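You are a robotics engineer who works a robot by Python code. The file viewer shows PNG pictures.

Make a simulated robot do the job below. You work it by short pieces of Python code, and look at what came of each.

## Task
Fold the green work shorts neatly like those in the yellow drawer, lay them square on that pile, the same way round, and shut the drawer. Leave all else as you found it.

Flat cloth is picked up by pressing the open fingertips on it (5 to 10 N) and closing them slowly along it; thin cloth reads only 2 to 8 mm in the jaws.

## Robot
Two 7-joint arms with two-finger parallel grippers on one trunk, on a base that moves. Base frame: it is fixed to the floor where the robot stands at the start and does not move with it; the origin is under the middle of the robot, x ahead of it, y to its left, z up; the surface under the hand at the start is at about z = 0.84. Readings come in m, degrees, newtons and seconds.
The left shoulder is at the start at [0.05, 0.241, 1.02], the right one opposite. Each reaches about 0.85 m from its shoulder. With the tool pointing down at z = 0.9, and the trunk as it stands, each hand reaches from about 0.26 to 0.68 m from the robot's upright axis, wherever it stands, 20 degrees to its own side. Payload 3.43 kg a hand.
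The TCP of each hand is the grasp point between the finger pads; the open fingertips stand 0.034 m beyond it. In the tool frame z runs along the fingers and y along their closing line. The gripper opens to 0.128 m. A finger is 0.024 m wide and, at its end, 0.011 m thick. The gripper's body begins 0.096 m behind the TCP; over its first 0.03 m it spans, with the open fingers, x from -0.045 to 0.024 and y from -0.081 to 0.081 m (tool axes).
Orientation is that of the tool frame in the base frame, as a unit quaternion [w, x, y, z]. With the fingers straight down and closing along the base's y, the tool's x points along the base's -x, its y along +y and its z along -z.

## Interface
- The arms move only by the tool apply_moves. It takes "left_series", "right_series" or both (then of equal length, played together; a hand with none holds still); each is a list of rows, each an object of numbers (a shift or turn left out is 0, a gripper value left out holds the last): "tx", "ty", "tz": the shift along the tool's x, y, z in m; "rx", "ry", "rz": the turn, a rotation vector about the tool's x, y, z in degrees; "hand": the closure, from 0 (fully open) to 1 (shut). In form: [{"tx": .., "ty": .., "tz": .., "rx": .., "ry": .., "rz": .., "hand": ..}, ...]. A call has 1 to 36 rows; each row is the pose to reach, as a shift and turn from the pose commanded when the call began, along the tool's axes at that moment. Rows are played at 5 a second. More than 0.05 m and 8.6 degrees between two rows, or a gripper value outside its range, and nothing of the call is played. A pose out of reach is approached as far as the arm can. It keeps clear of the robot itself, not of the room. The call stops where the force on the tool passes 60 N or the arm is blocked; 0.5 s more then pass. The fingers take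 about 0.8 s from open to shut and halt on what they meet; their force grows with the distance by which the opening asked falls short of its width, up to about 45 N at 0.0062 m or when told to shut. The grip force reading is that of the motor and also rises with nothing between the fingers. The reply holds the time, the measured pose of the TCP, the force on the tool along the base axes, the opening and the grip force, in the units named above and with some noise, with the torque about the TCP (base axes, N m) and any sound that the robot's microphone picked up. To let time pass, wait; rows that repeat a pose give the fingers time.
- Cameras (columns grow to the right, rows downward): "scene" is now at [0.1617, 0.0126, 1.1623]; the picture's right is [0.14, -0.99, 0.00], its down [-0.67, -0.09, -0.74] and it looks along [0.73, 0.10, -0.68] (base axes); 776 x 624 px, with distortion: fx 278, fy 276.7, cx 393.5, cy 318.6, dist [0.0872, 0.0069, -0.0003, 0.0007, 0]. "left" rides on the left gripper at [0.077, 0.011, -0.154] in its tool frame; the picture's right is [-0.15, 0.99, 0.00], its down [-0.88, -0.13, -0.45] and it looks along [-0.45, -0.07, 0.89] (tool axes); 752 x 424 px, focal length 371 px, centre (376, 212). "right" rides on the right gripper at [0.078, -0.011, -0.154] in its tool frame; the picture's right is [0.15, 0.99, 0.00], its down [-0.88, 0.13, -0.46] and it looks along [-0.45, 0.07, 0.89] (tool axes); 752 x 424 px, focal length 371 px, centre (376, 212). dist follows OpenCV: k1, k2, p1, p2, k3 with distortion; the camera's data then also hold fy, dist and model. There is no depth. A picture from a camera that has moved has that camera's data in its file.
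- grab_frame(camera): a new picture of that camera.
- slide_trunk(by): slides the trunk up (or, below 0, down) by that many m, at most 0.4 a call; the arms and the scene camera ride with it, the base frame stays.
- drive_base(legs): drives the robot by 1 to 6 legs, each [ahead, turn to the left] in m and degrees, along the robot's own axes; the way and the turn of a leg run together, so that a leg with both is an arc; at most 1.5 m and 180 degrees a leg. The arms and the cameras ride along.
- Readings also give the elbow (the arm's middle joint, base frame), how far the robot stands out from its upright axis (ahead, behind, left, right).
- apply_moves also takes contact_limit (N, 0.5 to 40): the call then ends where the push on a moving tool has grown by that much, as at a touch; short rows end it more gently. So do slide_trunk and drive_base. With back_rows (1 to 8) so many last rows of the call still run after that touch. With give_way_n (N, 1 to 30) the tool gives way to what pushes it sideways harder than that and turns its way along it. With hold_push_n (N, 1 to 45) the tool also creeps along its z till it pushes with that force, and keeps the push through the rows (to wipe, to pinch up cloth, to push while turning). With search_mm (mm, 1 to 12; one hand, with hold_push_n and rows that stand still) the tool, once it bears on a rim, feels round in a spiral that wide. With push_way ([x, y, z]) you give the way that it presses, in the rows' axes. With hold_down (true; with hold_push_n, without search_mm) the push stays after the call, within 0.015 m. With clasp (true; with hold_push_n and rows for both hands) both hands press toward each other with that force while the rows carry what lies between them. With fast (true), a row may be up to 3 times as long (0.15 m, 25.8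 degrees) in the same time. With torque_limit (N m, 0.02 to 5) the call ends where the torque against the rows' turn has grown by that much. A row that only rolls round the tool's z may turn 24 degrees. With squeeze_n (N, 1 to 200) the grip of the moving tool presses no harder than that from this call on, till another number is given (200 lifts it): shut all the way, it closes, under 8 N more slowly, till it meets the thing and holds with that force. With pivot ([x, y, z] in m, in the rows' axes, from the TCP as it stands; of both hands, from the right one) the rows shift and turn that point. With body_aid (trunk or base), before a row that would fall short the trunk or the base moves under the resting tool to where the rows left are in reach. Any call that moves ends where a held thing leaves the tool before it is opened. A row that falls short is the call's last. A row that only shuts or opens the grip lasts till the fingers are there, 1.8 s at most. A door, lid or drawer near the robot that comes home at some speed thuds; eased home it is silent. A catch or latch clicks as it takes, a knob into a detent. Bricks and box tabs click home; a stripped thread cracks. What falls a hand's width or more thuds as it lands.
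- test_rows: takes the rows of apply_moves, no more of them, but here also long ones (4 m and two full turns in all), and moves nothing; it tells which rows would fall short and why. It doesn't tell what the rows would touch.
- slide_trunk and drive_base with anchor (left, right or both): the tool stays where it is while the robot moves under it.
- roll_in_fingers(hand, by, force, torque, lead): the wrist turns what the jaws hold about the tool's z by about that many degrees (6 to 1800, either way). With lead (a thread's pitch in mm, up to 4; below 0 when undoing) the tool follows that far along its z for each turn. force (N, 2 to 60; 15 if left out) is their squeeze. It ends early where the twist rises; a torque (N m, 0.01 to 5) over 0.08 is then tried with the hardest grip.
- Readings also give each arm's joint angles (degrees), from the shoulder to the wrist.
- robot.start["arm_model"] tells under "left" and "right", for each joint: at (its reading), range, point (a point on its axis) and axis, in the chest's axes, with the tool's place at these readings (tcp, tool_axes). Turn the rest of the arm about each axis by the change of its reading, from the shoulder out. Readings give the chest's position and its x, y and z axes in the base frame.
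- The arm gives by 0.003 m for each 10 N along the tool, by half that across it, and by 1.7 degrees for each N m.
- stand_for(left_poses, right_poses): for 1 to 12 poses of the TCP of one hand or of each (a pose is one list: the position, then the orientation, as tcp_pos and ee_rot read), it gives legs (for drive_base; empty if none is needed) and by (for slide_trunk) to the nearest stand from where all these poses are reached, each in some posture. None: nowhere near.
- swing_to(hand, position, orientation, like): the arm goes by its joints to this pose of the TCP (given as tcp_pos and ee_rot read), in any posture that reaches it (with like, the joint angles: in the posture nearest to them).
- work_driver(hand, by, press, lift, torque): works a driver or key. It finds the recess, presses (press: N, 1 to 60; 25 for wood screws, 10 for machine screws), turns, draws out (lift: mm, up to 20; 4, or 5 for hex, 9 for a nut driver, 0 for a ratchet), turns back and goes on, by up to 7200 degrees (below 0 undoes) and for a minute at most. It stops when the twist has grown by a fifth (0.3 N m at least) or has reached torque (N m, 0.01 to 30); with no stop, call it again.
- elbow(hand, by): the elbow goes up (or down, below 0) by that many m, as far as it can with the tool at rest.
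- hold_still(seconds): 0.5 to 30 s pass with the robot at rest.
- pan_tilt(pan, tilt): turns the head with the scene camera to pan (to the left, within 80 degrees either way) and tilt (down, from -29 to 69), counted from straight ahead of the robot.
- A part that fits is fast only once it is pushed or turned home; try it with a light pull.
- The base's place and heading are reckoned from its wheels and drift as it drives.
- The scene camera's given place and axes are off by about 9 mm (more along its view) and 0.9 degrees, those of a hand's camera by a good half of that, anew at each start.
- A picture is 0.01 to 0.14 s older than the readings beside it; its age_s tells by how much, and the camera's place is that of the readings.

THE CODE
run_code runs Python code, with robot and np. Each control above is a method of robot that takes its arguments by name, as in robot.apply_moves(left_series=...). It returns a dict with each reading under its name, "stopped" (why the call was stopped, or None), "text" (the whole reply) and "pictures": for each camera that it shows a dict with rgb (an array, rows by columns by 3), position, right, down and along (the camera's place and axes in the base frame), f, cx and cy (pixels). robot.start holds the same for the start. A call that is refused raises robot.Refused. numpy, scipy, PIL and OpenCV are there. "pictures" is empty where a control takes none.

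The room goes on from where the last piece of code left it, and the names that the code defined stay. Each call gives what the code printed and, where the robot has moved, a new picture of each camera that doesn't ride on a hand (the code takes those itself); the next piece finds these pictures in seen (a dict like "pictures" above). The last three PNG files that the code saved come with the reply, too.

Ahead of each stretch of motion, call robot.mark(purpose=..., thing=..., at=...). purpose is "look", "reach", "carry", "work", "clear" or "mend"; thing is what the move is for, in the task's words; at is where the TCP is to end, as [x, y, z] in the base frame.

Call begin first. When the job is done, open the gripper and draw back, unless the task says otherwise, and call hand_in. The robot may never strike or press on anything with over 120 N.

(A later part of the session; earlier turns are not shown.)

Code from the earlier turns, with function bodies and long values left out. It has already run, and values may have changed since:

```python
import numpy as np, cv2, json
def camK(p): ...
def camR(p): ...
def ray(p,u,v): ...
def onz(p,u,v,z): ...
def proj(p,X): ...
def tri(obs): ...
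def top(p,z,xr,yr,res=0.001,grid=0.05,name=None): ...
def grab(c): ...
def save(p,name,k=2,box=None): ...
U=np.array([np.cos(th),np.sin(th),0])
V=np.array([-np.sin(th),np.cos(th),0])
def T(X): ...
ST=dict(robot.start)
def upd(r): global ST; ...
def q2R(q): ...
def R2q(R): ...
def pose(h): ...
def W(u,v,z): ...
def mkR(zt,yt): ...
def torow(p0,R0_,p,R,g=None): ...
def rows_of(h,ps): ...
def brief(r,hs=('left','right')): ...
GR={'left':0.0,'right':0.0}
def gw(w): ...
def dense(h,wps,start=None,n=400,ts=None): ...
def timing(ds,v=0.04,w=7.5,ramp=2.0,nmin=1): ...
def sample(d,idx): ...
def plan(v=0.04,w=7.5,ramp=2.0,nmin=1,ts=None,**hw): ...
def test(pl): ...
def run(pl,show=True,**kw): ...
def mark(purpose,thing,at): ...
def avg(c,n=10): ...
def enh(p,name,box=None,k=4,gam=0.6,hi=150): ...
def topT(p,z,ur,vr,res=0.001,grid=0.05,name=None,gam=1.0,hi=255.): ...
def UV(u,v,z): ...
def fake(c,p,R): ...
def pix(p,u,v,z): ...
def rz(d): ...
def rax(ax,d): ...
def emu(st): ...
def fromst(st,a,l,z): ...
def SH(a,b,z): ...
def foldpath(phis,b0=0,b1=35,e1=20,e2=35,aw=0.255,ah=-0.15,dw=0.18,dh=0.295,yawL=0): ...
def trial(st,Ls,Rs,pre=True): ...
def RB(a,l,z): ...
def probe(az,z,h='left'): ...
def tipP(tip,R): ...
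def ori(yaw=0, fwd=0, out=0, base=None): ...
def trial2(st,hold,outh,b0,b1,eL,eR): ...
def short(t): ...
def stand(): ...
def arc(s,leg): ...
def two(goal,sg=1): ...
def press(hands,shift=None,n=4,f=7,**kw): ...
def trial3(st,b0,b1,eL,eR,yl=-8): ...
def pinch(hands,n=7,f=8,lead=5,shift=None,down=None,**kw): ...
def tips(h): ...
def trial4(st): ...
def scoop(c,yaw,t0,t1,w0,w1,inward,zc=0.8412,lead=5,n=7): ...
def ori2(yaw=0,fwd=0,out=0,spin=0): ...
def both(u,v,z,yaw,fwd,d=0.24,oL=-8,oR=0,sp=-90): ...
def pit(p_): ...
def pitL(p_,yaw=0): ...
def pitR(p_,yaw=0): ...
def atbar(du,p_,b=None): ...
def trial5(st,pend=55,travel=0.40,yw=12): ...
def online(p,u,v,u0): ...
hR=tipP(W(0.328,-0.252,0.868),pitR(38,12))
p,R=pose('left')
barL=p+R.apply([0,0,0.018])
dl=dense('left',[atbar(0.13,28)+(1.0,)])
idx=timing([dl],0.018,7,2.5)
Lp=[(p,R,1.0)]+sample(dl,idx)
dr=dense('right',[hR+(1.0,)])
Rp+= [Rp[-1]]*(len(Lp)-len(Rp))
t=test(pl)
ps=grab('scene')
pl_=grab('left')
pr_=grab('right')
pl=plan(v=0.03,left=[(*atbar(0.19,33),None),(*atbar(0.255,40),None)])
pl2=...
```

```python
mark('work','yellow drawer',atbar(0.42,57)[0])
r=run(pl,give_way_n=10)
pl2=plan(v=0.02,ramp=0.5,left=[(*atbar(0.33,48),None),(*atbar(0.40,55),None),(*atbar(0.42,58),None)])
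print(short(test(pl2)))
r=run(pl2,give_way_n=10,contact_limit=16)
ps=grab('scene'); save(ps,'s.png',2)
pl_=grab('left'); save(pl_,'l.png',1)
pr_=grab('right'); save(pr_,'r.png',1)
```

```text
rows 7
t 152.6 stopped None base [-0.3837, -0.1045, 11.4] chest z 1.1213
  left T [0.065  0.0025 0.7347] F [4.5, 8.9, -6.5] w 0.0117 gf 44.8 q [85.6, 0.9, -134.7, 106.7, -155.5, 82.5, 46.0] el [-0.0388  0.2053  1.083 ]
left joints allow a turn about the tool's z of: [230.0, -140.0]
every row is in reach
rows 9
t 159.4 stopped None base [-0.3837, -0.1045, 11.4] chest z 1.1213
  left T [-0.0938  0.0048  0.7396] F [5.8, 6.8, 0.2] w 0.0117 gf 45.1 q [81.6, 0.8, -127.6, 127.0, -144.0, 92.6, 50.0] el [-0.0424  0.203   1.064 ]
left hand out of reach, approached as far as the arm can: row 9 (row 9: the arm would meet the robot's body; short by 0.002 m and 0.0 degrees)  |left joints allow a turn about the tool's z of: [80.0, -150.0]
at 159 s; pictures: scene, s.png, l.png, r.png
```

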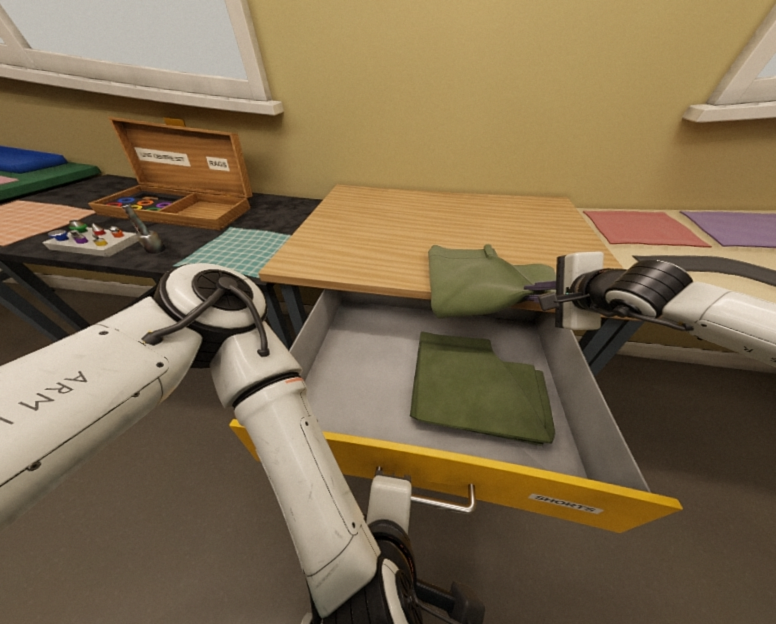

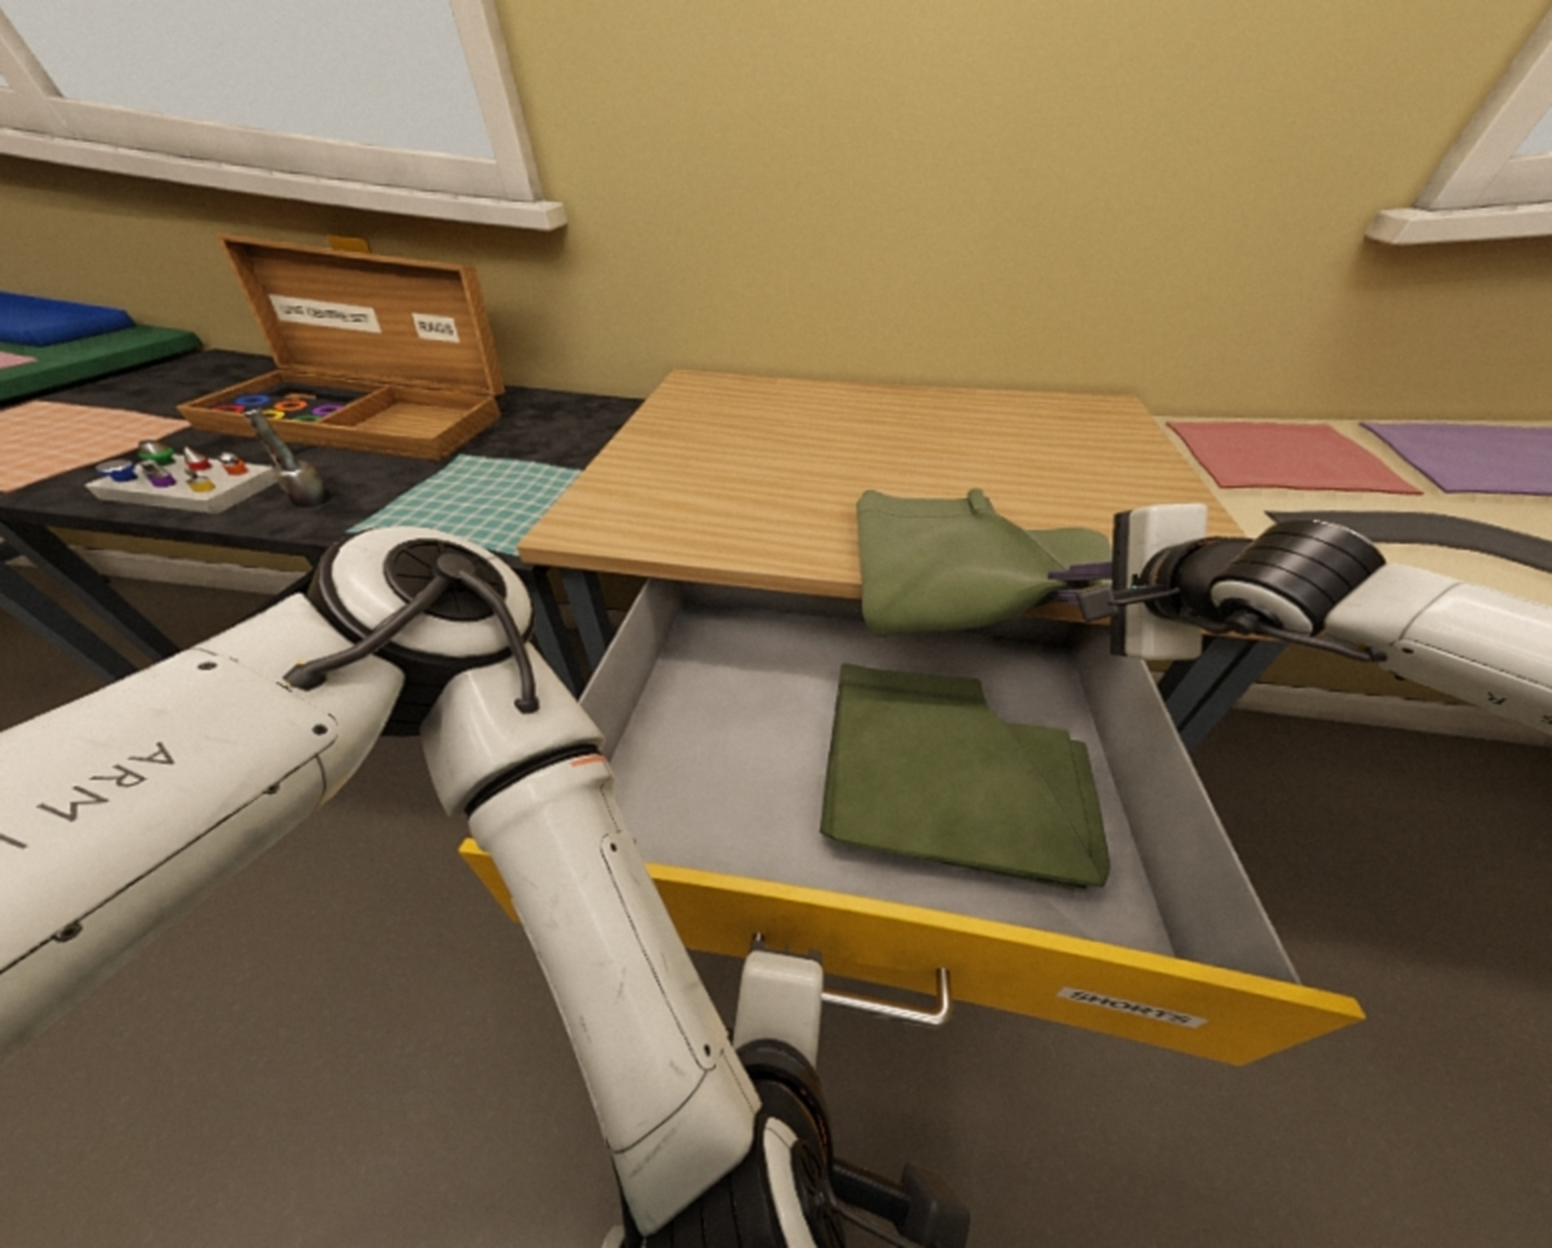

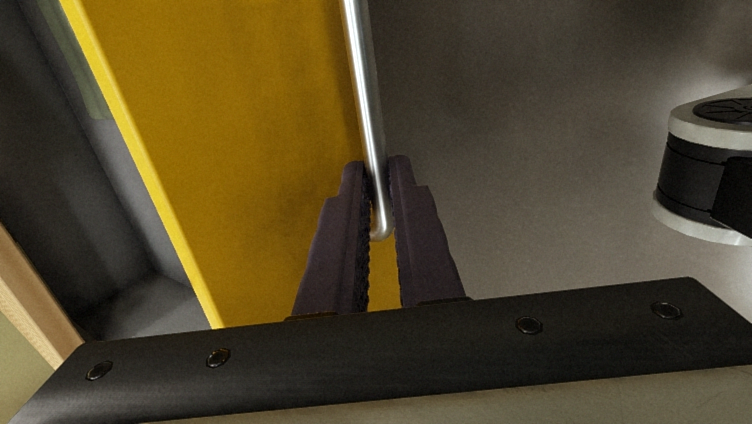

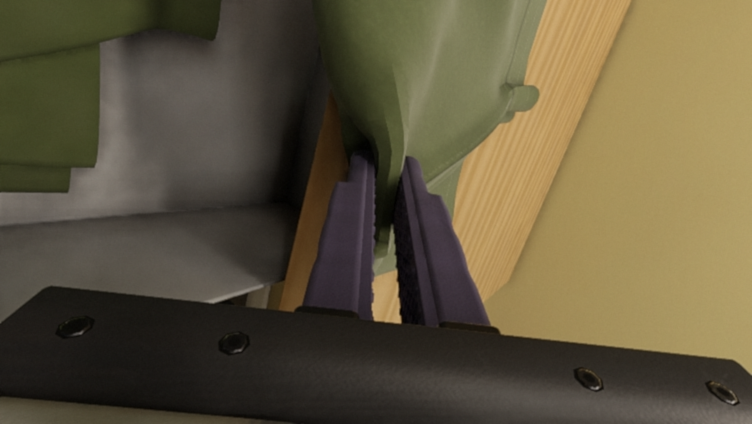

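```python
psP=avg('scene',12); prP=avg('right',8)
topT(psP,0.703,(-0.08,0.50),(-0.42,0.15),0.0006,0.05,'top.png',0.7,200)
enh(psP,'pile.png',(390,230,600,460),6,0.7,190)
topT(prP,0.703,(0.1,0.50),(-0.42,0.15),0.0006,0.05,'topr.png',0.7,200)
```

```text
at 159 s; pictures: top.png, pile.png, topr.png
```

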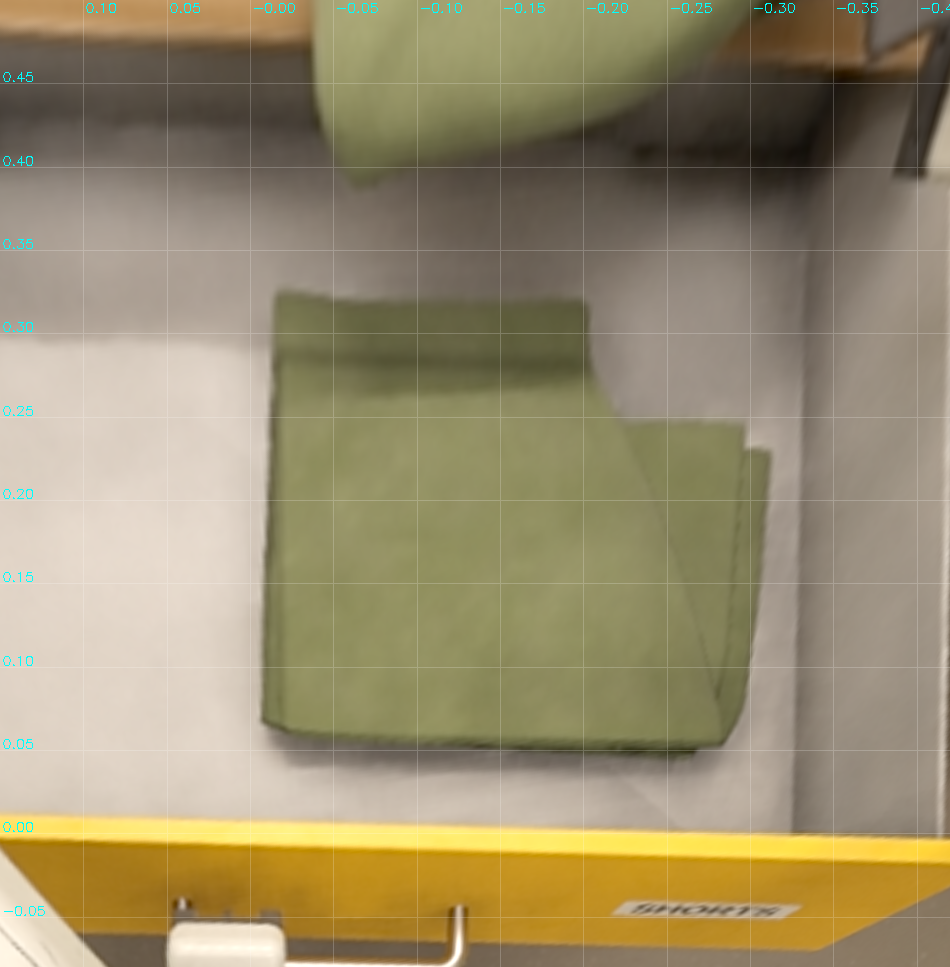

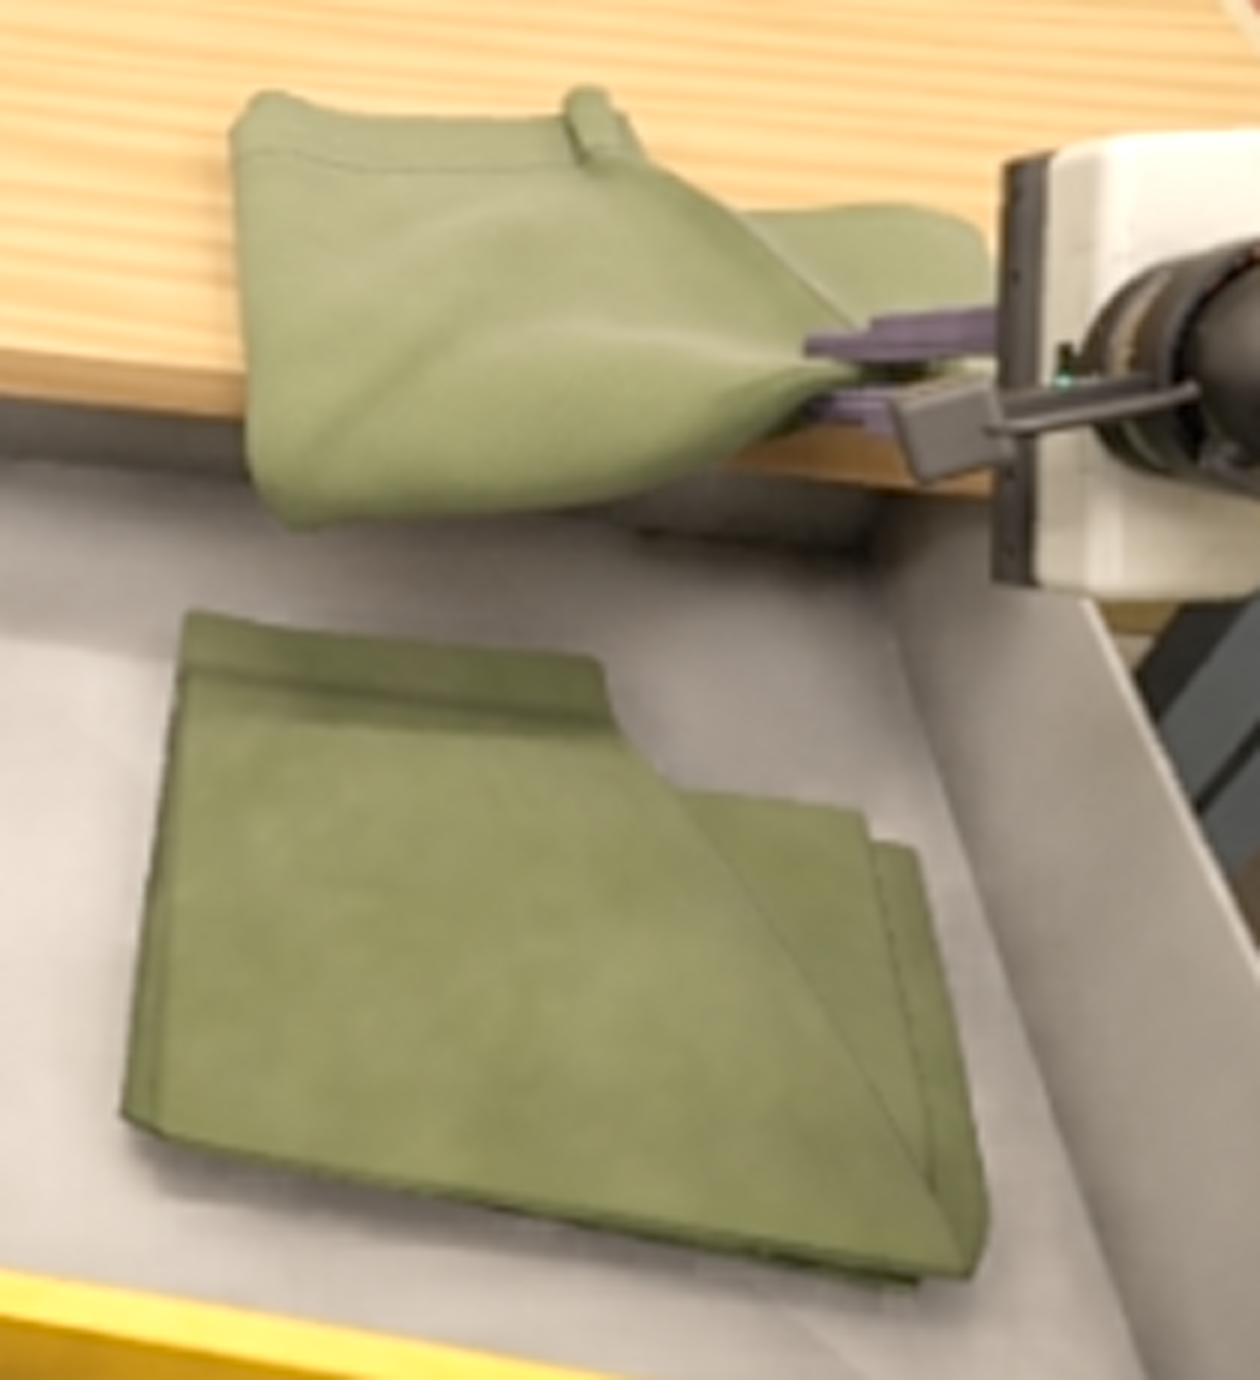

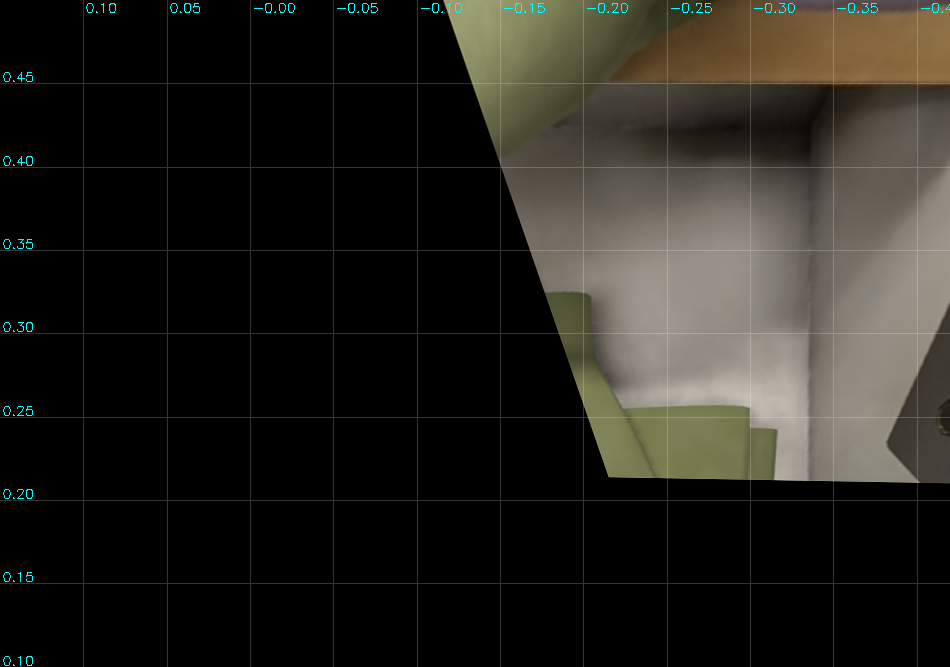

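```python
am=robot.start['arm_model']['left']
print(am)
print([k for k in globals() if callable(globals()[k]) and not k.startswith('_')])
pL,RL=pose('left')
for pit in (0,10,20,30):
    pl=plan(v=0.04,left=[(pL-RL.apply([0,0,0.03]),RL,gw(0.034)),(*tipP(W(-0.05,0.0,0.88),pitL(58)),gw(0.06)),(*tipP(W(0.15,-0.03,0.90),pitL(35,-12)),0),(*tipP(W(0.24,-0.045,0.85+0.08*np.sin(np.radians(pit))),pitL(pit,-12)),0),(*tipP(W(0.32,-0.06,0.85),pitL(pit,-12)),0)])
    print(pit,len(pl['left']),test(pl)[:400])
```

```text
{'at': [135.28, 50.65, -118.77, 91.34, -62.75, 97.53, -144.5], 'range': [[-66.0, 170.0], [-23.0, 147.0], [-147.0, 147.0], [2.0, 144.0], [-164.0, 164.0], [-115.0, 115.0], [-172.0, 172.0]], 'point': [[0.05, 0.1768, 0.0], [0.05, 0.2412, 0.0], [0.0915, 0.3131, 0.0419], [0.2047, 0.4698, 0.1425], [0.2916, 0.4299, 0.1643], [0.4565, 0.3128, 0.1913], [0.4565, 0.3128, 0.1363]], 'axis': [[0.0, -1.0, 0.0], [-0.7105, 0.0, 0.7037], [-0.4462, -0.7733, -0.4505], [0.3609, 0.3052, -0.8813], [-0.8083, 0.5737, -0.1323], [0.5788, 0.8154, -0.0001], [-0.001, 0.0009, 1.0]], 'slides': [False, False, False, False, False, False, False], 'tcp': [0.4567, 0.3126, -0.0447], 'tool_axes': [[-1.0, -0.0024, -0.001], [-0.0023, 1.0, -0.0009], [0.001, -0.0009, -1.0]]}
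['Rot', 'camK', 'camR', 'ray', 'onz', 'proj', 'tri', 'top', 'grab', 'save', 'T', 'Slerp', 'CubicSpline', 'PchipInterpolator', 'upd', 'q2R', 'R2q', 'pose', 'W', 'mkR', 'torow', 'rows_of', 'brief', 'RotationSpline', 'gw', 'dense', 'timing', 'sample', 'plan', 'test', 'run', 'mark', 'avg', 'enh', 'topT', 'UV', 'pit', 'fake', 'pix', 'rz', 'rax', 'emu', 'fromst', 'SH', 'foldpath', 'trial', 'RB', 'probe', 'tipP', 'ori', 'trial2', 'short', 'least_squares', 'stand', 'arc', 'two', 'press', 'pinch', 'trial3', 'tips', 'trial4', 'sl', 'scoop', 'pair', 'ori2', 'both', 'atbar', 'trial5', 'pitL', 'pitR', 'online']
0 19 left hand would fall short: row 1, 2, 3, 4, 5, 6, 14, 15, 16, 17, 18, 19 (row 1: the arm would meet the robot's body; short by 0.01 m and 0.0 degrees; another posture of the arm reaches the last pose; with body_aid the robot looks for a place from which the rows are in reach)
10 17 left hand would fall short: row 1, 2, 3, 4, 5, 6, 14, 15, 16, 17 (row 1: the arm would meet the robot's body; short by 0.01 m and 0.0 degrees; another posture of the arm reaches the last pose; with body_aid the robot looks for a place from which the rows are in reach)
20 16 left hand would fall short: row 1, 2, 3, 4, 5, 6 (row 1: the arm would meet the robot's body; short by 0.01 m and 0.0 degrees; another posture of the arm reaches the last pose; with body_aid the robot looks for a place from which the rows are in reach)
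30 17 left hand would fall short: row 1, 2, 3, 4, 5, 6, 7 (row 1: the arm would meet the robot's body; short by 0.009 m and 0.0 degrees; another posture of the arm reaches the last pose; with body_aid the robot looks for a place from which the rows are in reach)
at 159 s; pictures: scene
```

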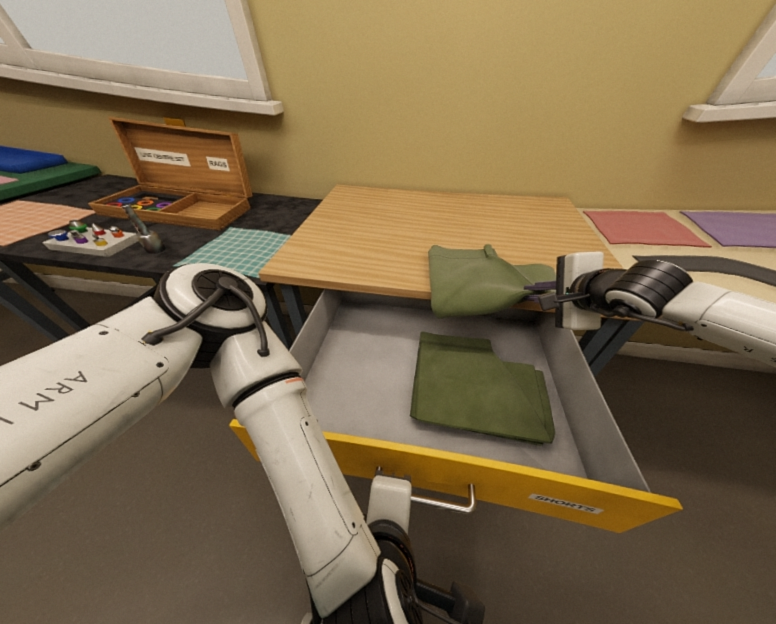

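```python
t0=tips('left'); print(t0)
tw=W(*t0)
for p1,p2,dv in ((66,70,0.0),(68,72,0.01),(70,75,0.01),(66,66,0.01)):
    a=tipP(W(t0[0]-0.016,t0[1],t0[2]+0.028),pitL(p1))
    pl=plan(v=0.04,left=[(*a,gw(0.034)),(*tipP(W(-0.075,0.005+dv,0.82),pitL(p2)),gw(0.034)),(*tipP(W(0.0,0.0+dv,0.875),pitL(p2-10,-4)),gw(0.06)),(*tipP(W(0.15,-0.03,0.90),pitL(38,-12)),0),(*tipP(W(0.24,-0.045,0.875),pitL(20,-12)),0),(*tipP(W(0.32,-0.06,0.85),pitL(20,-12)),0)])
    print(p1,p2,len(pl['left']),test(pl)[:400])
```

```text
[-0.0749  0.005   0.7114]
66 70 16 every row is in reach
68 72 17 every row is in reach
70 75 17 every row is in reach
66 66 16 every row is in reach
at 159 s; pictures: scene
```

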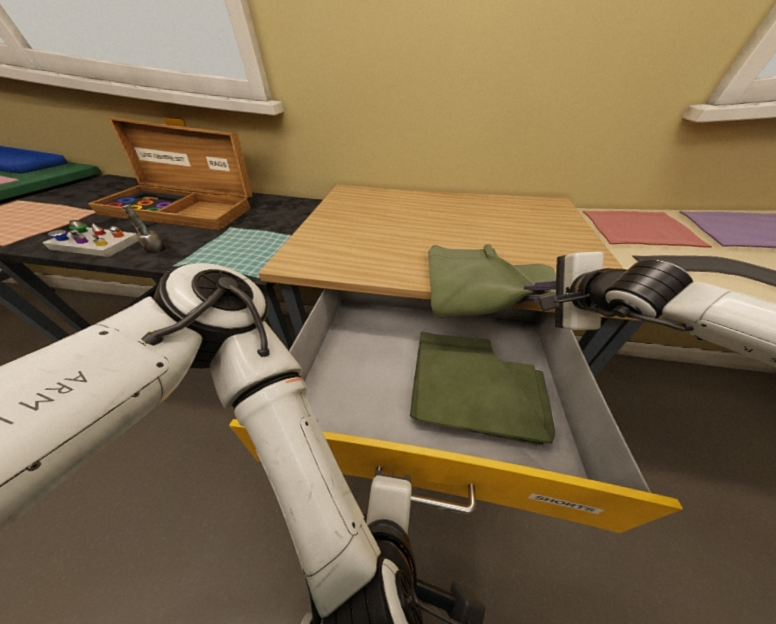

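```python
pre=tipP(W(0.235,-0.04,0.875),pitL(22,-12))
mark('clear','yellow drawer',tipP(W(-0.078,0.008,0.83),pitL(68))[0])
pL,RL=pose('left')
r=run({'left':[(pL,RL,gw(0.034))]},show=False); print(r['left_gripper_width'])
a=tipP(W(t0[0]-0.016,t0[1],t0[2]+0.028),pitL(66))
pl=plan(v=0.042,left=[(*a,gw(0.034)),(*tipP(W(-0.078,0.008,0.83),pitL(68)),gw(0.034)),(*tipP(W(0.0,0.005,0.89),pitL(58,-4)),gw(0.06)),(*tipP(W(0.15,-0.025,0.90),pitL(36,-12)),0),(*pre,0)])
tx=test(pl); print(tx[:200])
mark('reach','green work shorts',pre[0])
if 'every row' in tx: r=run(pl)
ps=avg('scene',6); save(ps,'s.png',2)
pl_=avg('left',4); save(pl_,'l.png',2)
pr_=avg('right',4); save(pr_,'r.png',1)
```

```text
0.0337
every row is in reach
rows 14
t 164.5 stopped None base [-0.3837, -0.1045, 11.4] chest z 1.1209
  left T [ 0.202  -0.0405  0.8791] F [0.4, 0.5, 1.9] w 0.128 gf 0.0 q [103.9, 3.8, -134.8, 99.7, -163.7, 62.3, 40.0] el [-0.0426  0.2214  1.182 ]
left joints allow a turn about the tool's z of: [220.0, -130.0]
at 164 s; pictures: scene, s.png, l.png, r.png
```

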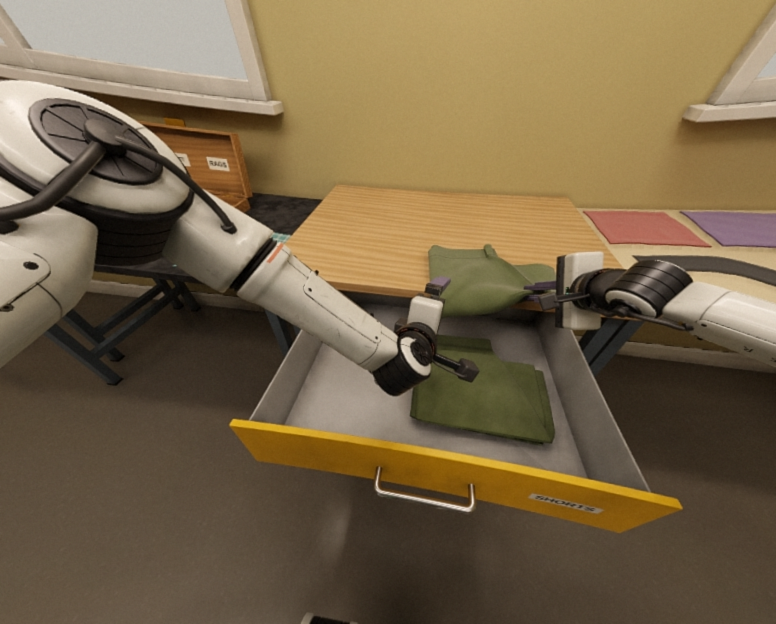

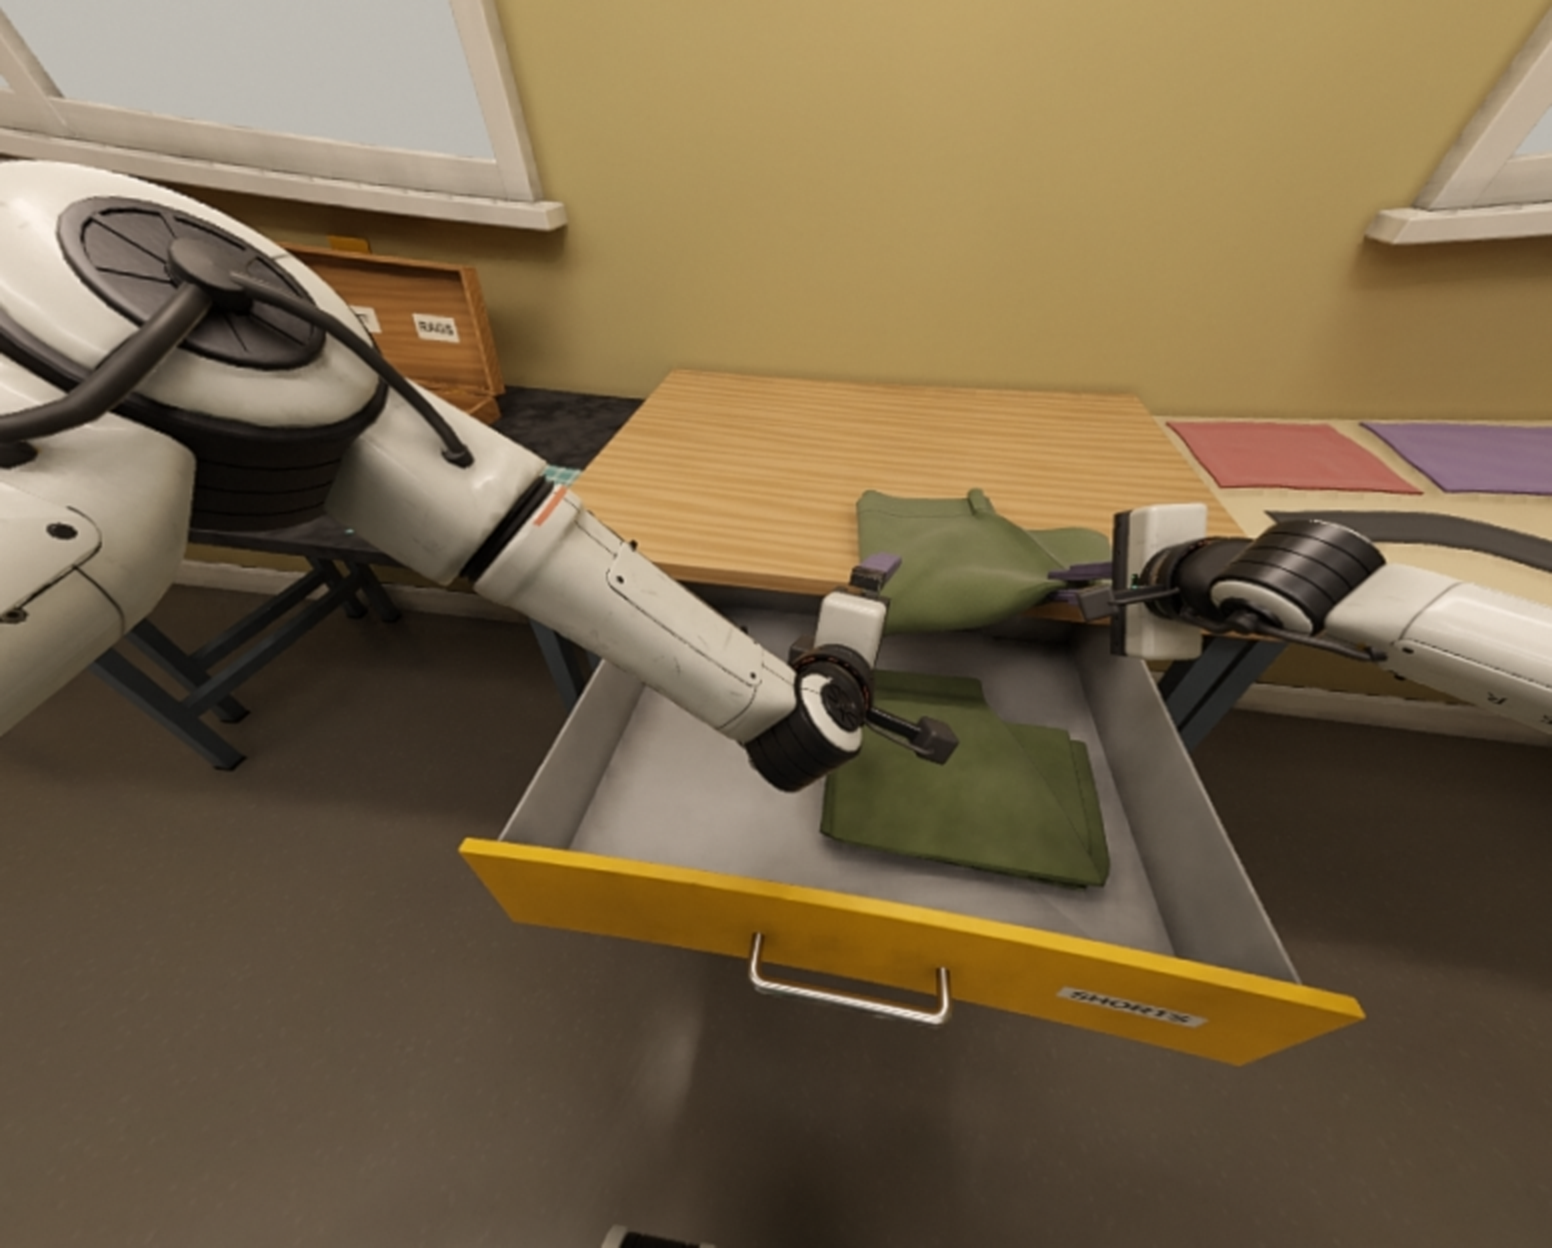

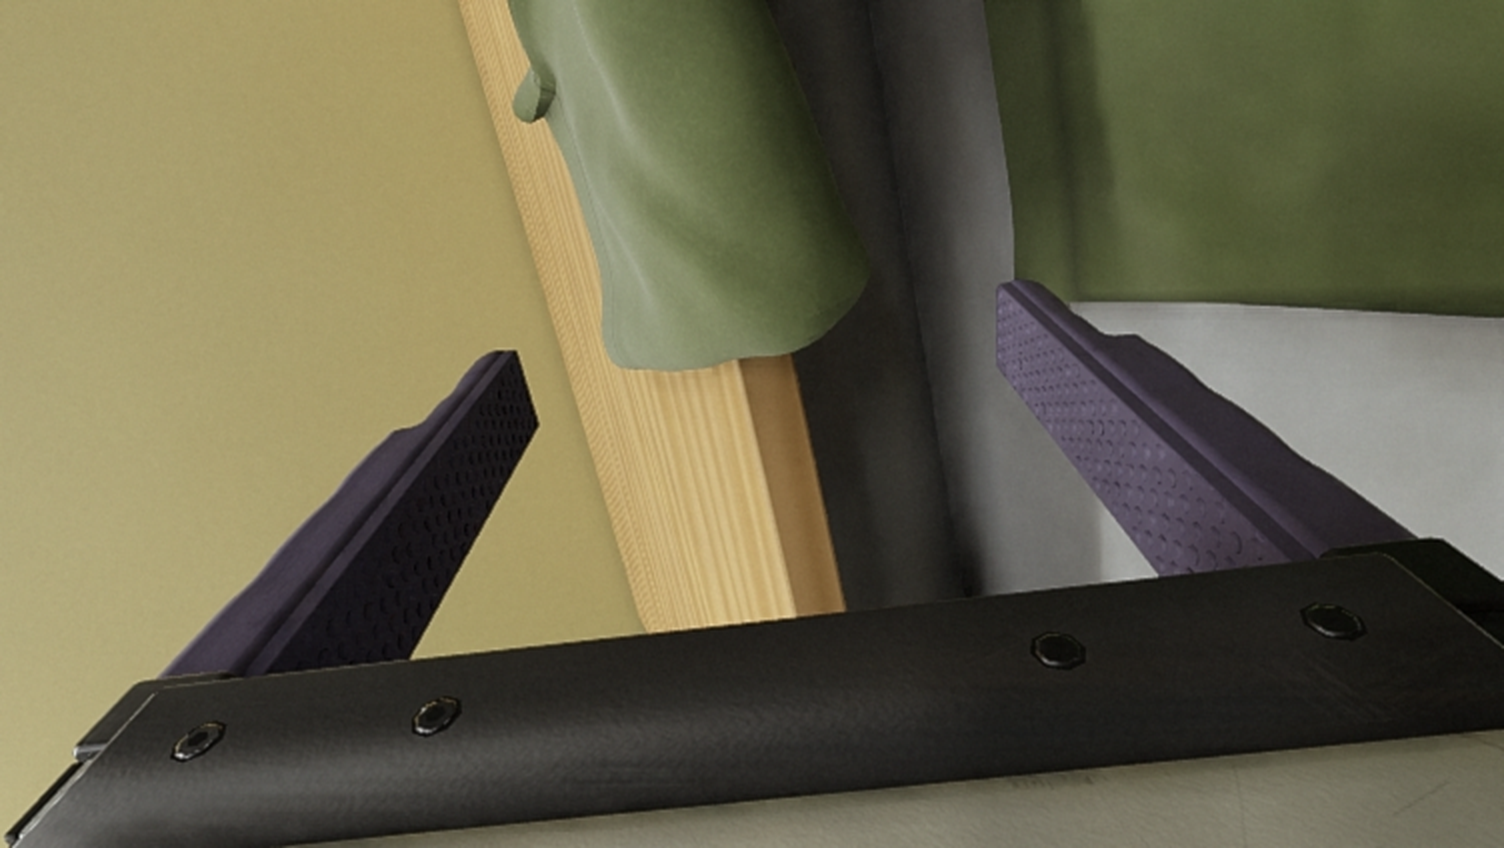

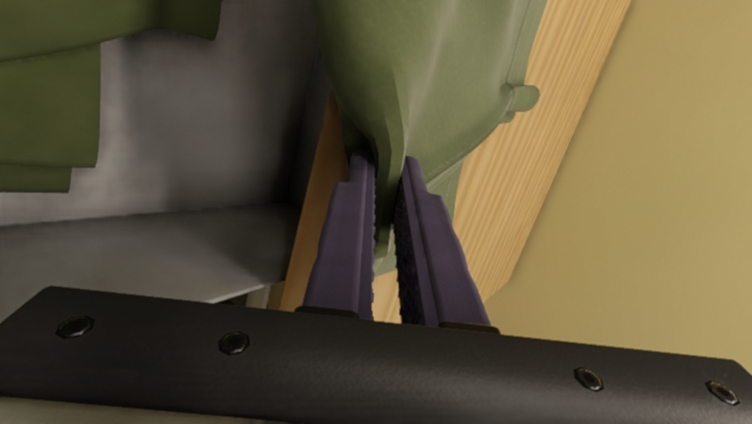

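```python
X,e=tri([(pl_,436,135),(psP,440,318.3)]); print('corner',T(X),e)
print('edge top',T(onz(pl_,369,180,0.84)),T(onz(pl_,397,305,0.84)),T(onz(psP,430.5,291.8,0.84)))
print('edge bottom',online(pl_,396.5,177.5,0.335),online(pl_,423,305,0.335))
X,e=tri([(pl_,369,180),(psP,430.6,291.8)]); print('left edge at table edge',T(X),e)
X,e=tri([(pl_,507,141),(psP,390+600/6,230+660/6)]); print('(wrong pair)',T(X),e)
print('pile rear', T(onz(pl_,507,130,0.703)),T(onz(pl_,493,2,0.703)),'pile left',T(onz(pl_,540,150,0.703)),T(onz(pl_,750,158,0.703)))
print(tips('left'),tips('right'), T(pl_['position']),T(pr_['position']))
# silhouette rays of the droop in the left camera at several V planes
for (u,v) in ((436,135),(425,110),(405,55),(385,5),(432,150),(415,168),(398,176)):
    o,d=ray(pl_,u,v); o=T(o); d=np.array([d@U,d@V,d[2]])
    print((u,v),[np.round(o+d*(uu-o[0])/d[0],3).tolist() for uu in (0.29,0.31,0.33)])
```

```text
corner [ 0.2841 -0.0593  0.7956] [0.00029392719310660127, 0.00029392719310660214]
edge top [ 0.3249 -0.0343  0.84  ] [0.331  0.0837 0.84  ] [ 0.3312 -0.0304  0.84  ]
edge bottom [ 0.335  -0.0277  0.8121] [0.335  0.0966 0.8137]
left edge at table edge [ 0.3377 -0.0314  0.8356] [0.0006163682824674261, 0.0006163682824675623]
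(wrong pair) [ 0.015  -0.0979  0.9793] [0.021812381887002324, 0.02181238188700232]
pile rear [ 0.3211 -0.0427  0.703 ] [ 0.3166 -0.1478  0.703 ] pile left [ 0.2846 -0.0246  0.703 ] [ 0.1494 -0.0218  0.703 ]
[ 0.2324 -0.0474  0.8656] [ 0.328  -0.2525  0.8648] [ 0.0418 -0.0843  0.9307] [ 0.1612 -0.2072  0.9721]
(436, 135) [[0.29, -0.058, 0.792], [0.31, -0.056, 0.781], [0.33, -0.054, 0.77]]
(425, 110) [[0.29, -0.078, 0.797], [0.31, -0.077, 0.786], [0.33, -0.077, 0.776]]
(405, 55) [[0.29, -0.117, 0.804], [0.31, -0.12, 0.794], [0.33, -0.123, 0.784]]
(385, 5) [[0.29, -0.15, 0.812], [0.31, -0.156, 0.802], [0.33, -0.161, 0.792]]
(432, 150) [[0.29, -0.048, 0.798], [0.31, -0.046, 0.787], [0.33, -0.043, 0.776]]
(415, 168) [[0.29, -0.039, 0.814], [0.31, -0.036, 0.805], [0.33, -0.032, 0.795]]
(398, 176) [[0.29, -0.037, 0.829], [0.31, -0.033, 0.821], [0.33, -0.029, 0.812]]
at 164 s; pictures: none, as the robot has not moved
```

```python
r=robot.grab_frame(camera='left'); print([k for k in r.keys()][:30])
def lowtip(u,v,z,w,p_,yaw=-12):
    R=pitL(p_,yaw); y=R.apply([0,1,0]); y=y if y[2]>0 else -y
    return (*tipP(W(u,v,z)+y*w/2,R),gw(w))
for p_ in (18,22,26):
    A=lowtip(0.345,-0.085,0.766,0.128,p_)
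    wps=[lowtip(0.275,-0.068,0.775,0.128,p_),A]
    pl=plan(v=0.035,left=wps)
    wps2=wps+[lowtip(0.330,-0.08,0.790,0.115,p_),lowtip(0.319,-0.074,0.812,0.095,p_+2),lowtip(0.316,-0.069,0.835,0.06,p_+4),lowtip(0.321,-0.066,0.855,0.012,p_+6)]
    print(p_,test(plan(v=0.02,left=wps2))[:300])
    print([np.round(T(w[0]+w[1].apply([0,0,0.034])),3).tolist() for w in wps2])
```

```text
['stopped', 'text', 'taken', 'pictures']
18 every row is in reach
[[0.294, -0.072, 0.836], [0.364, -0.089, 0.827], [0.347, -0.084, 0.845], [0.335, -0.077, 0.857], [0.327, -0.071, 0.863], [0.323, -0.066, 0.86]]
22 every row is in reach
[[0.298, -0.073, 0.834], [0.368, -0.09, 0.825], [0.351, -0.084, 0.843], [0.338, -0.078, 0.855], [0.329, -0.072, 0.862], [0.324, -0.067, 0.86]]
26 every row is in reach
[[0.302, -0.074, 0.832], [0.372, -0.091, 0.824], [0.355, -0.085, 0.842], [0.341, -0.079, 0.854], [0.331, -0.072, 0.861], [0.324, -0.067, 0.86]]
at 164 s; pictures: scene
```

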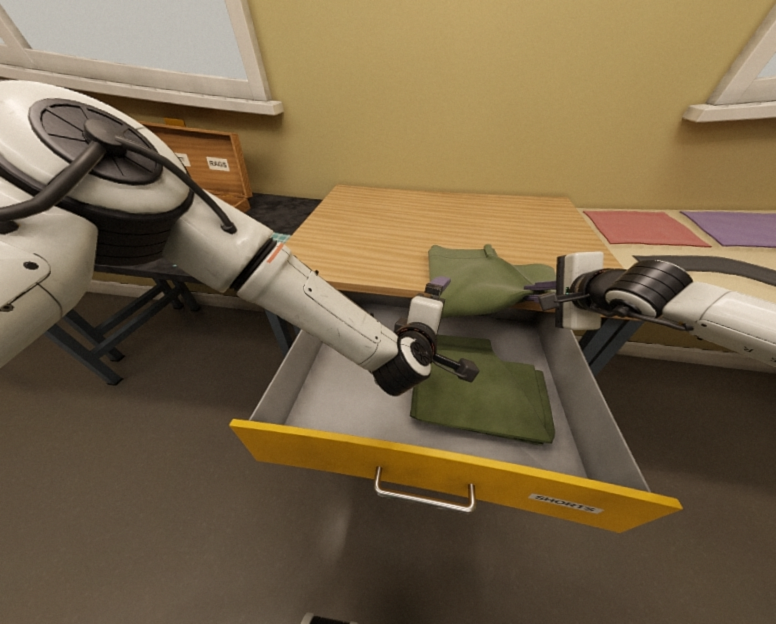

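```python
p_=20
A=lowtip(0.343,-0.085,0.766,0.128,p_)
pl=plan(v=0.028,left=[lowtip(0.275,-0.068,0.772,0.128,p_),A])
mark('reach','green work shorts',A[0])
r=run(pl); print(tips('left'), T(A[0]))
pl_=avg('left',4); save(pl_,'l.png',2)
pr_=avg('right',4); save(pr_,'r.png',1)
ps=avg('scene',6); enh(ps,'s.png',(380,220,620,400),5,0.8,230)
```

```text
rows 8
t 166.6 stopped None base [-0.3837, -0.1045, 11.4] chest z 1.122
  left T [ 0.3323 -0.0841  0.8374] F [-0.1, 0.4, 1.9] w 0.128 gf 0.0 q [87.2, -10.1, -137.6, 52.0, -163.2, 39.2, 34.9] el [-0.0458  0.1475  1.092 ]
left joints allow a turn about the tool's z of: [210.0, -140.0]
[ 0.3635 -0.0908  0.8257] [ 0.3332 -0.0829  0.8378]
at 167 s; pictures: scene, l.png, r.png, s.png
```

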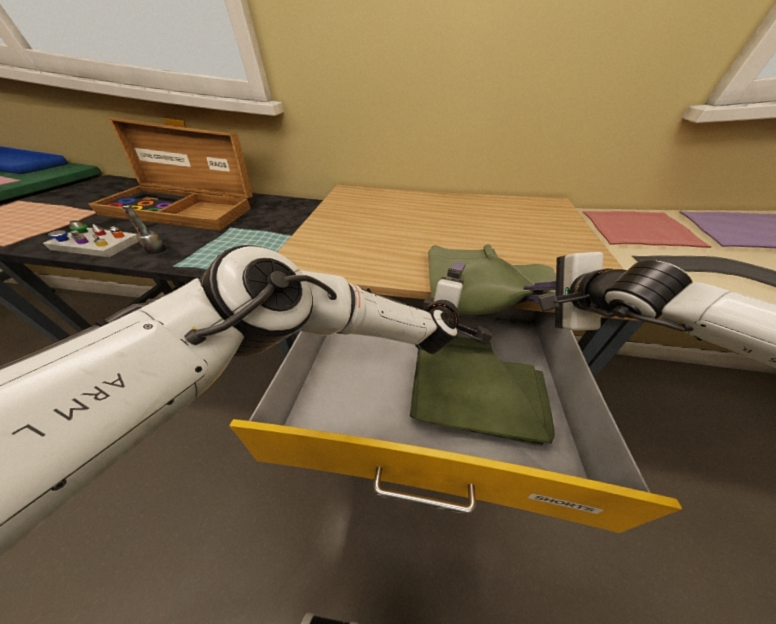

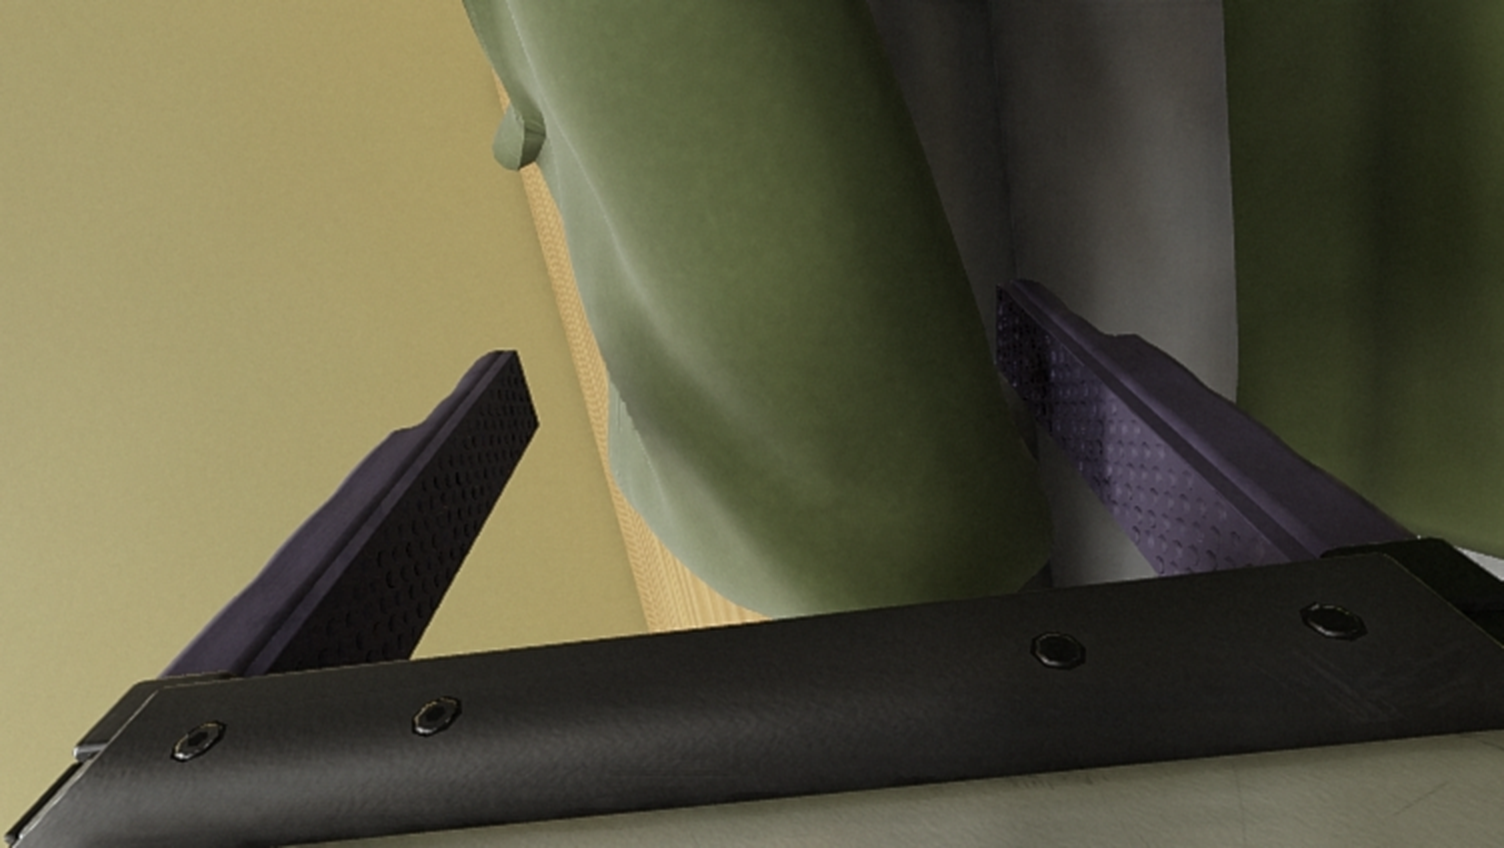

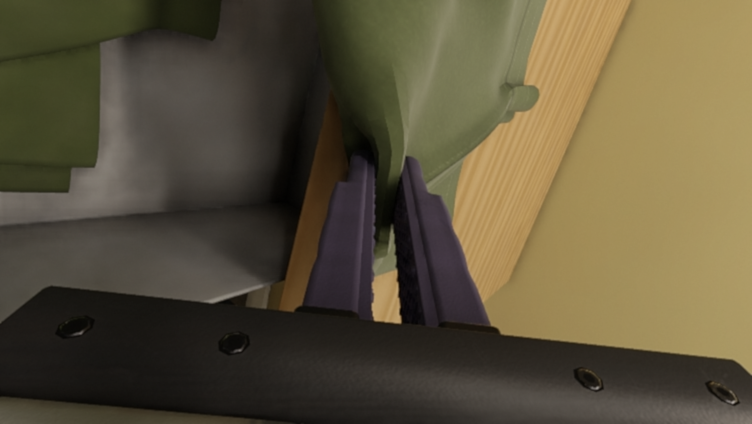

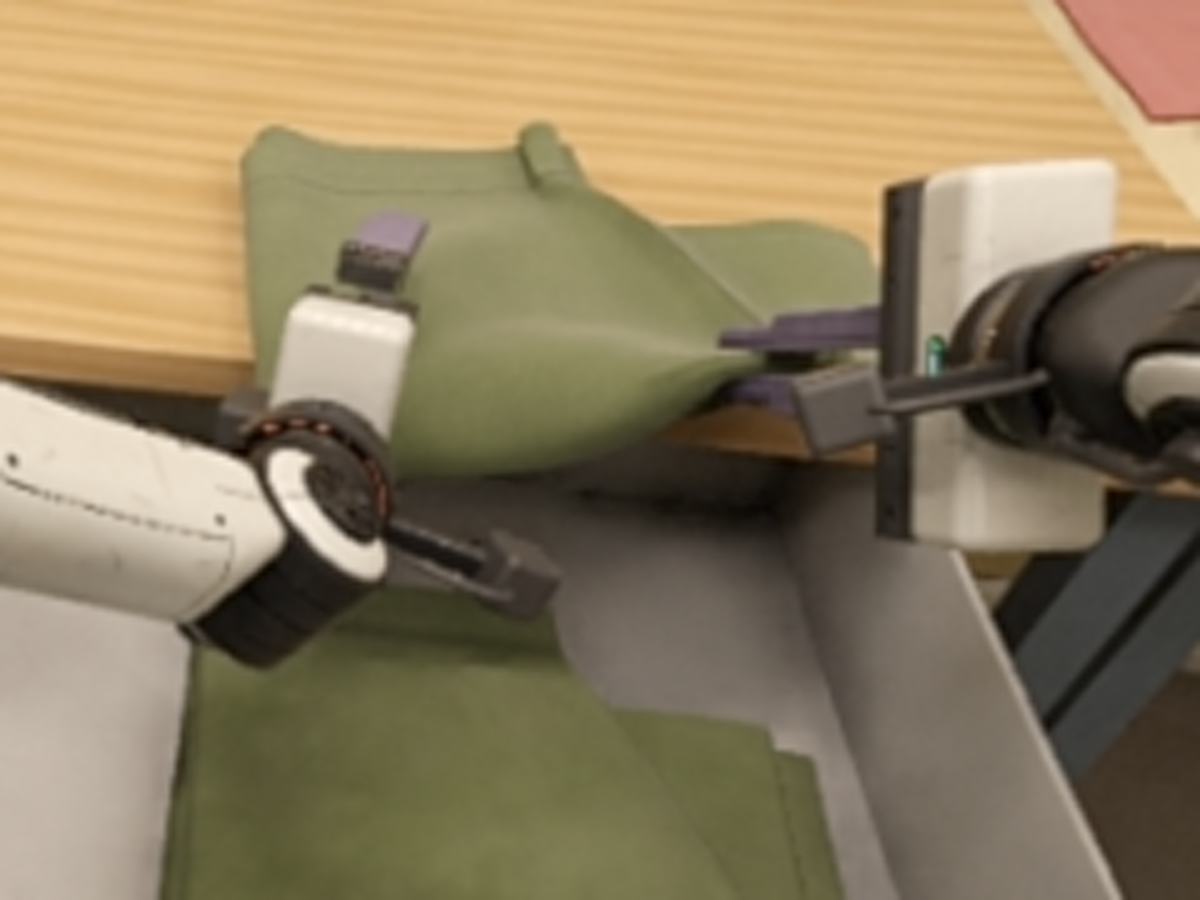

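```python
wps=[lowtip(0.341,-0.085,0.780,0.122,20),lowtip(0.329,-0.080,0.797,0.11,20),lowtip(0.318,-0.074,0.815,0.09,21),lowtip(0.314,-0.069,0.838,0.06,23)]
pl=plan(v=0.012,ramp=1.0,ts=[0,1,2,3,4],left=wps)
print(len(pl['left']),test(pl)[:100])
mark('reach','green work shorts',wps[-1][0])
r=run(pl); print(tips('left'))
pl_=avg('left',4); save(pl_,'l.png',2)
pr_=avg('right',4); save(pr_,'r.png',1)
ps=avg('scene',6); enh(ps,'s.png',(380,220,620,400),5,0.8,230)
```

```text
7 every row is in reach
rows 7
t 168.4 stopped None base [-0.3837, -0.1045, 11.4] chest z 1.1207
  left T [ 0.2952 -0.0643  0.8787] F [1.8, 0.6, 2.0] w 0.0604 gf 0.2 q [97.6, -1.8, -132.9, 73.6, -158.8, 47.0, 31.1] el [-0.0388  0.191   1.148 ]
left joints allow a turn about the tool's z of: [210.0, -150.0]
[ 0.3258 -0.0707  0.8654]
at 169 s; pictures: scene, l.png, r.png, s.png
```

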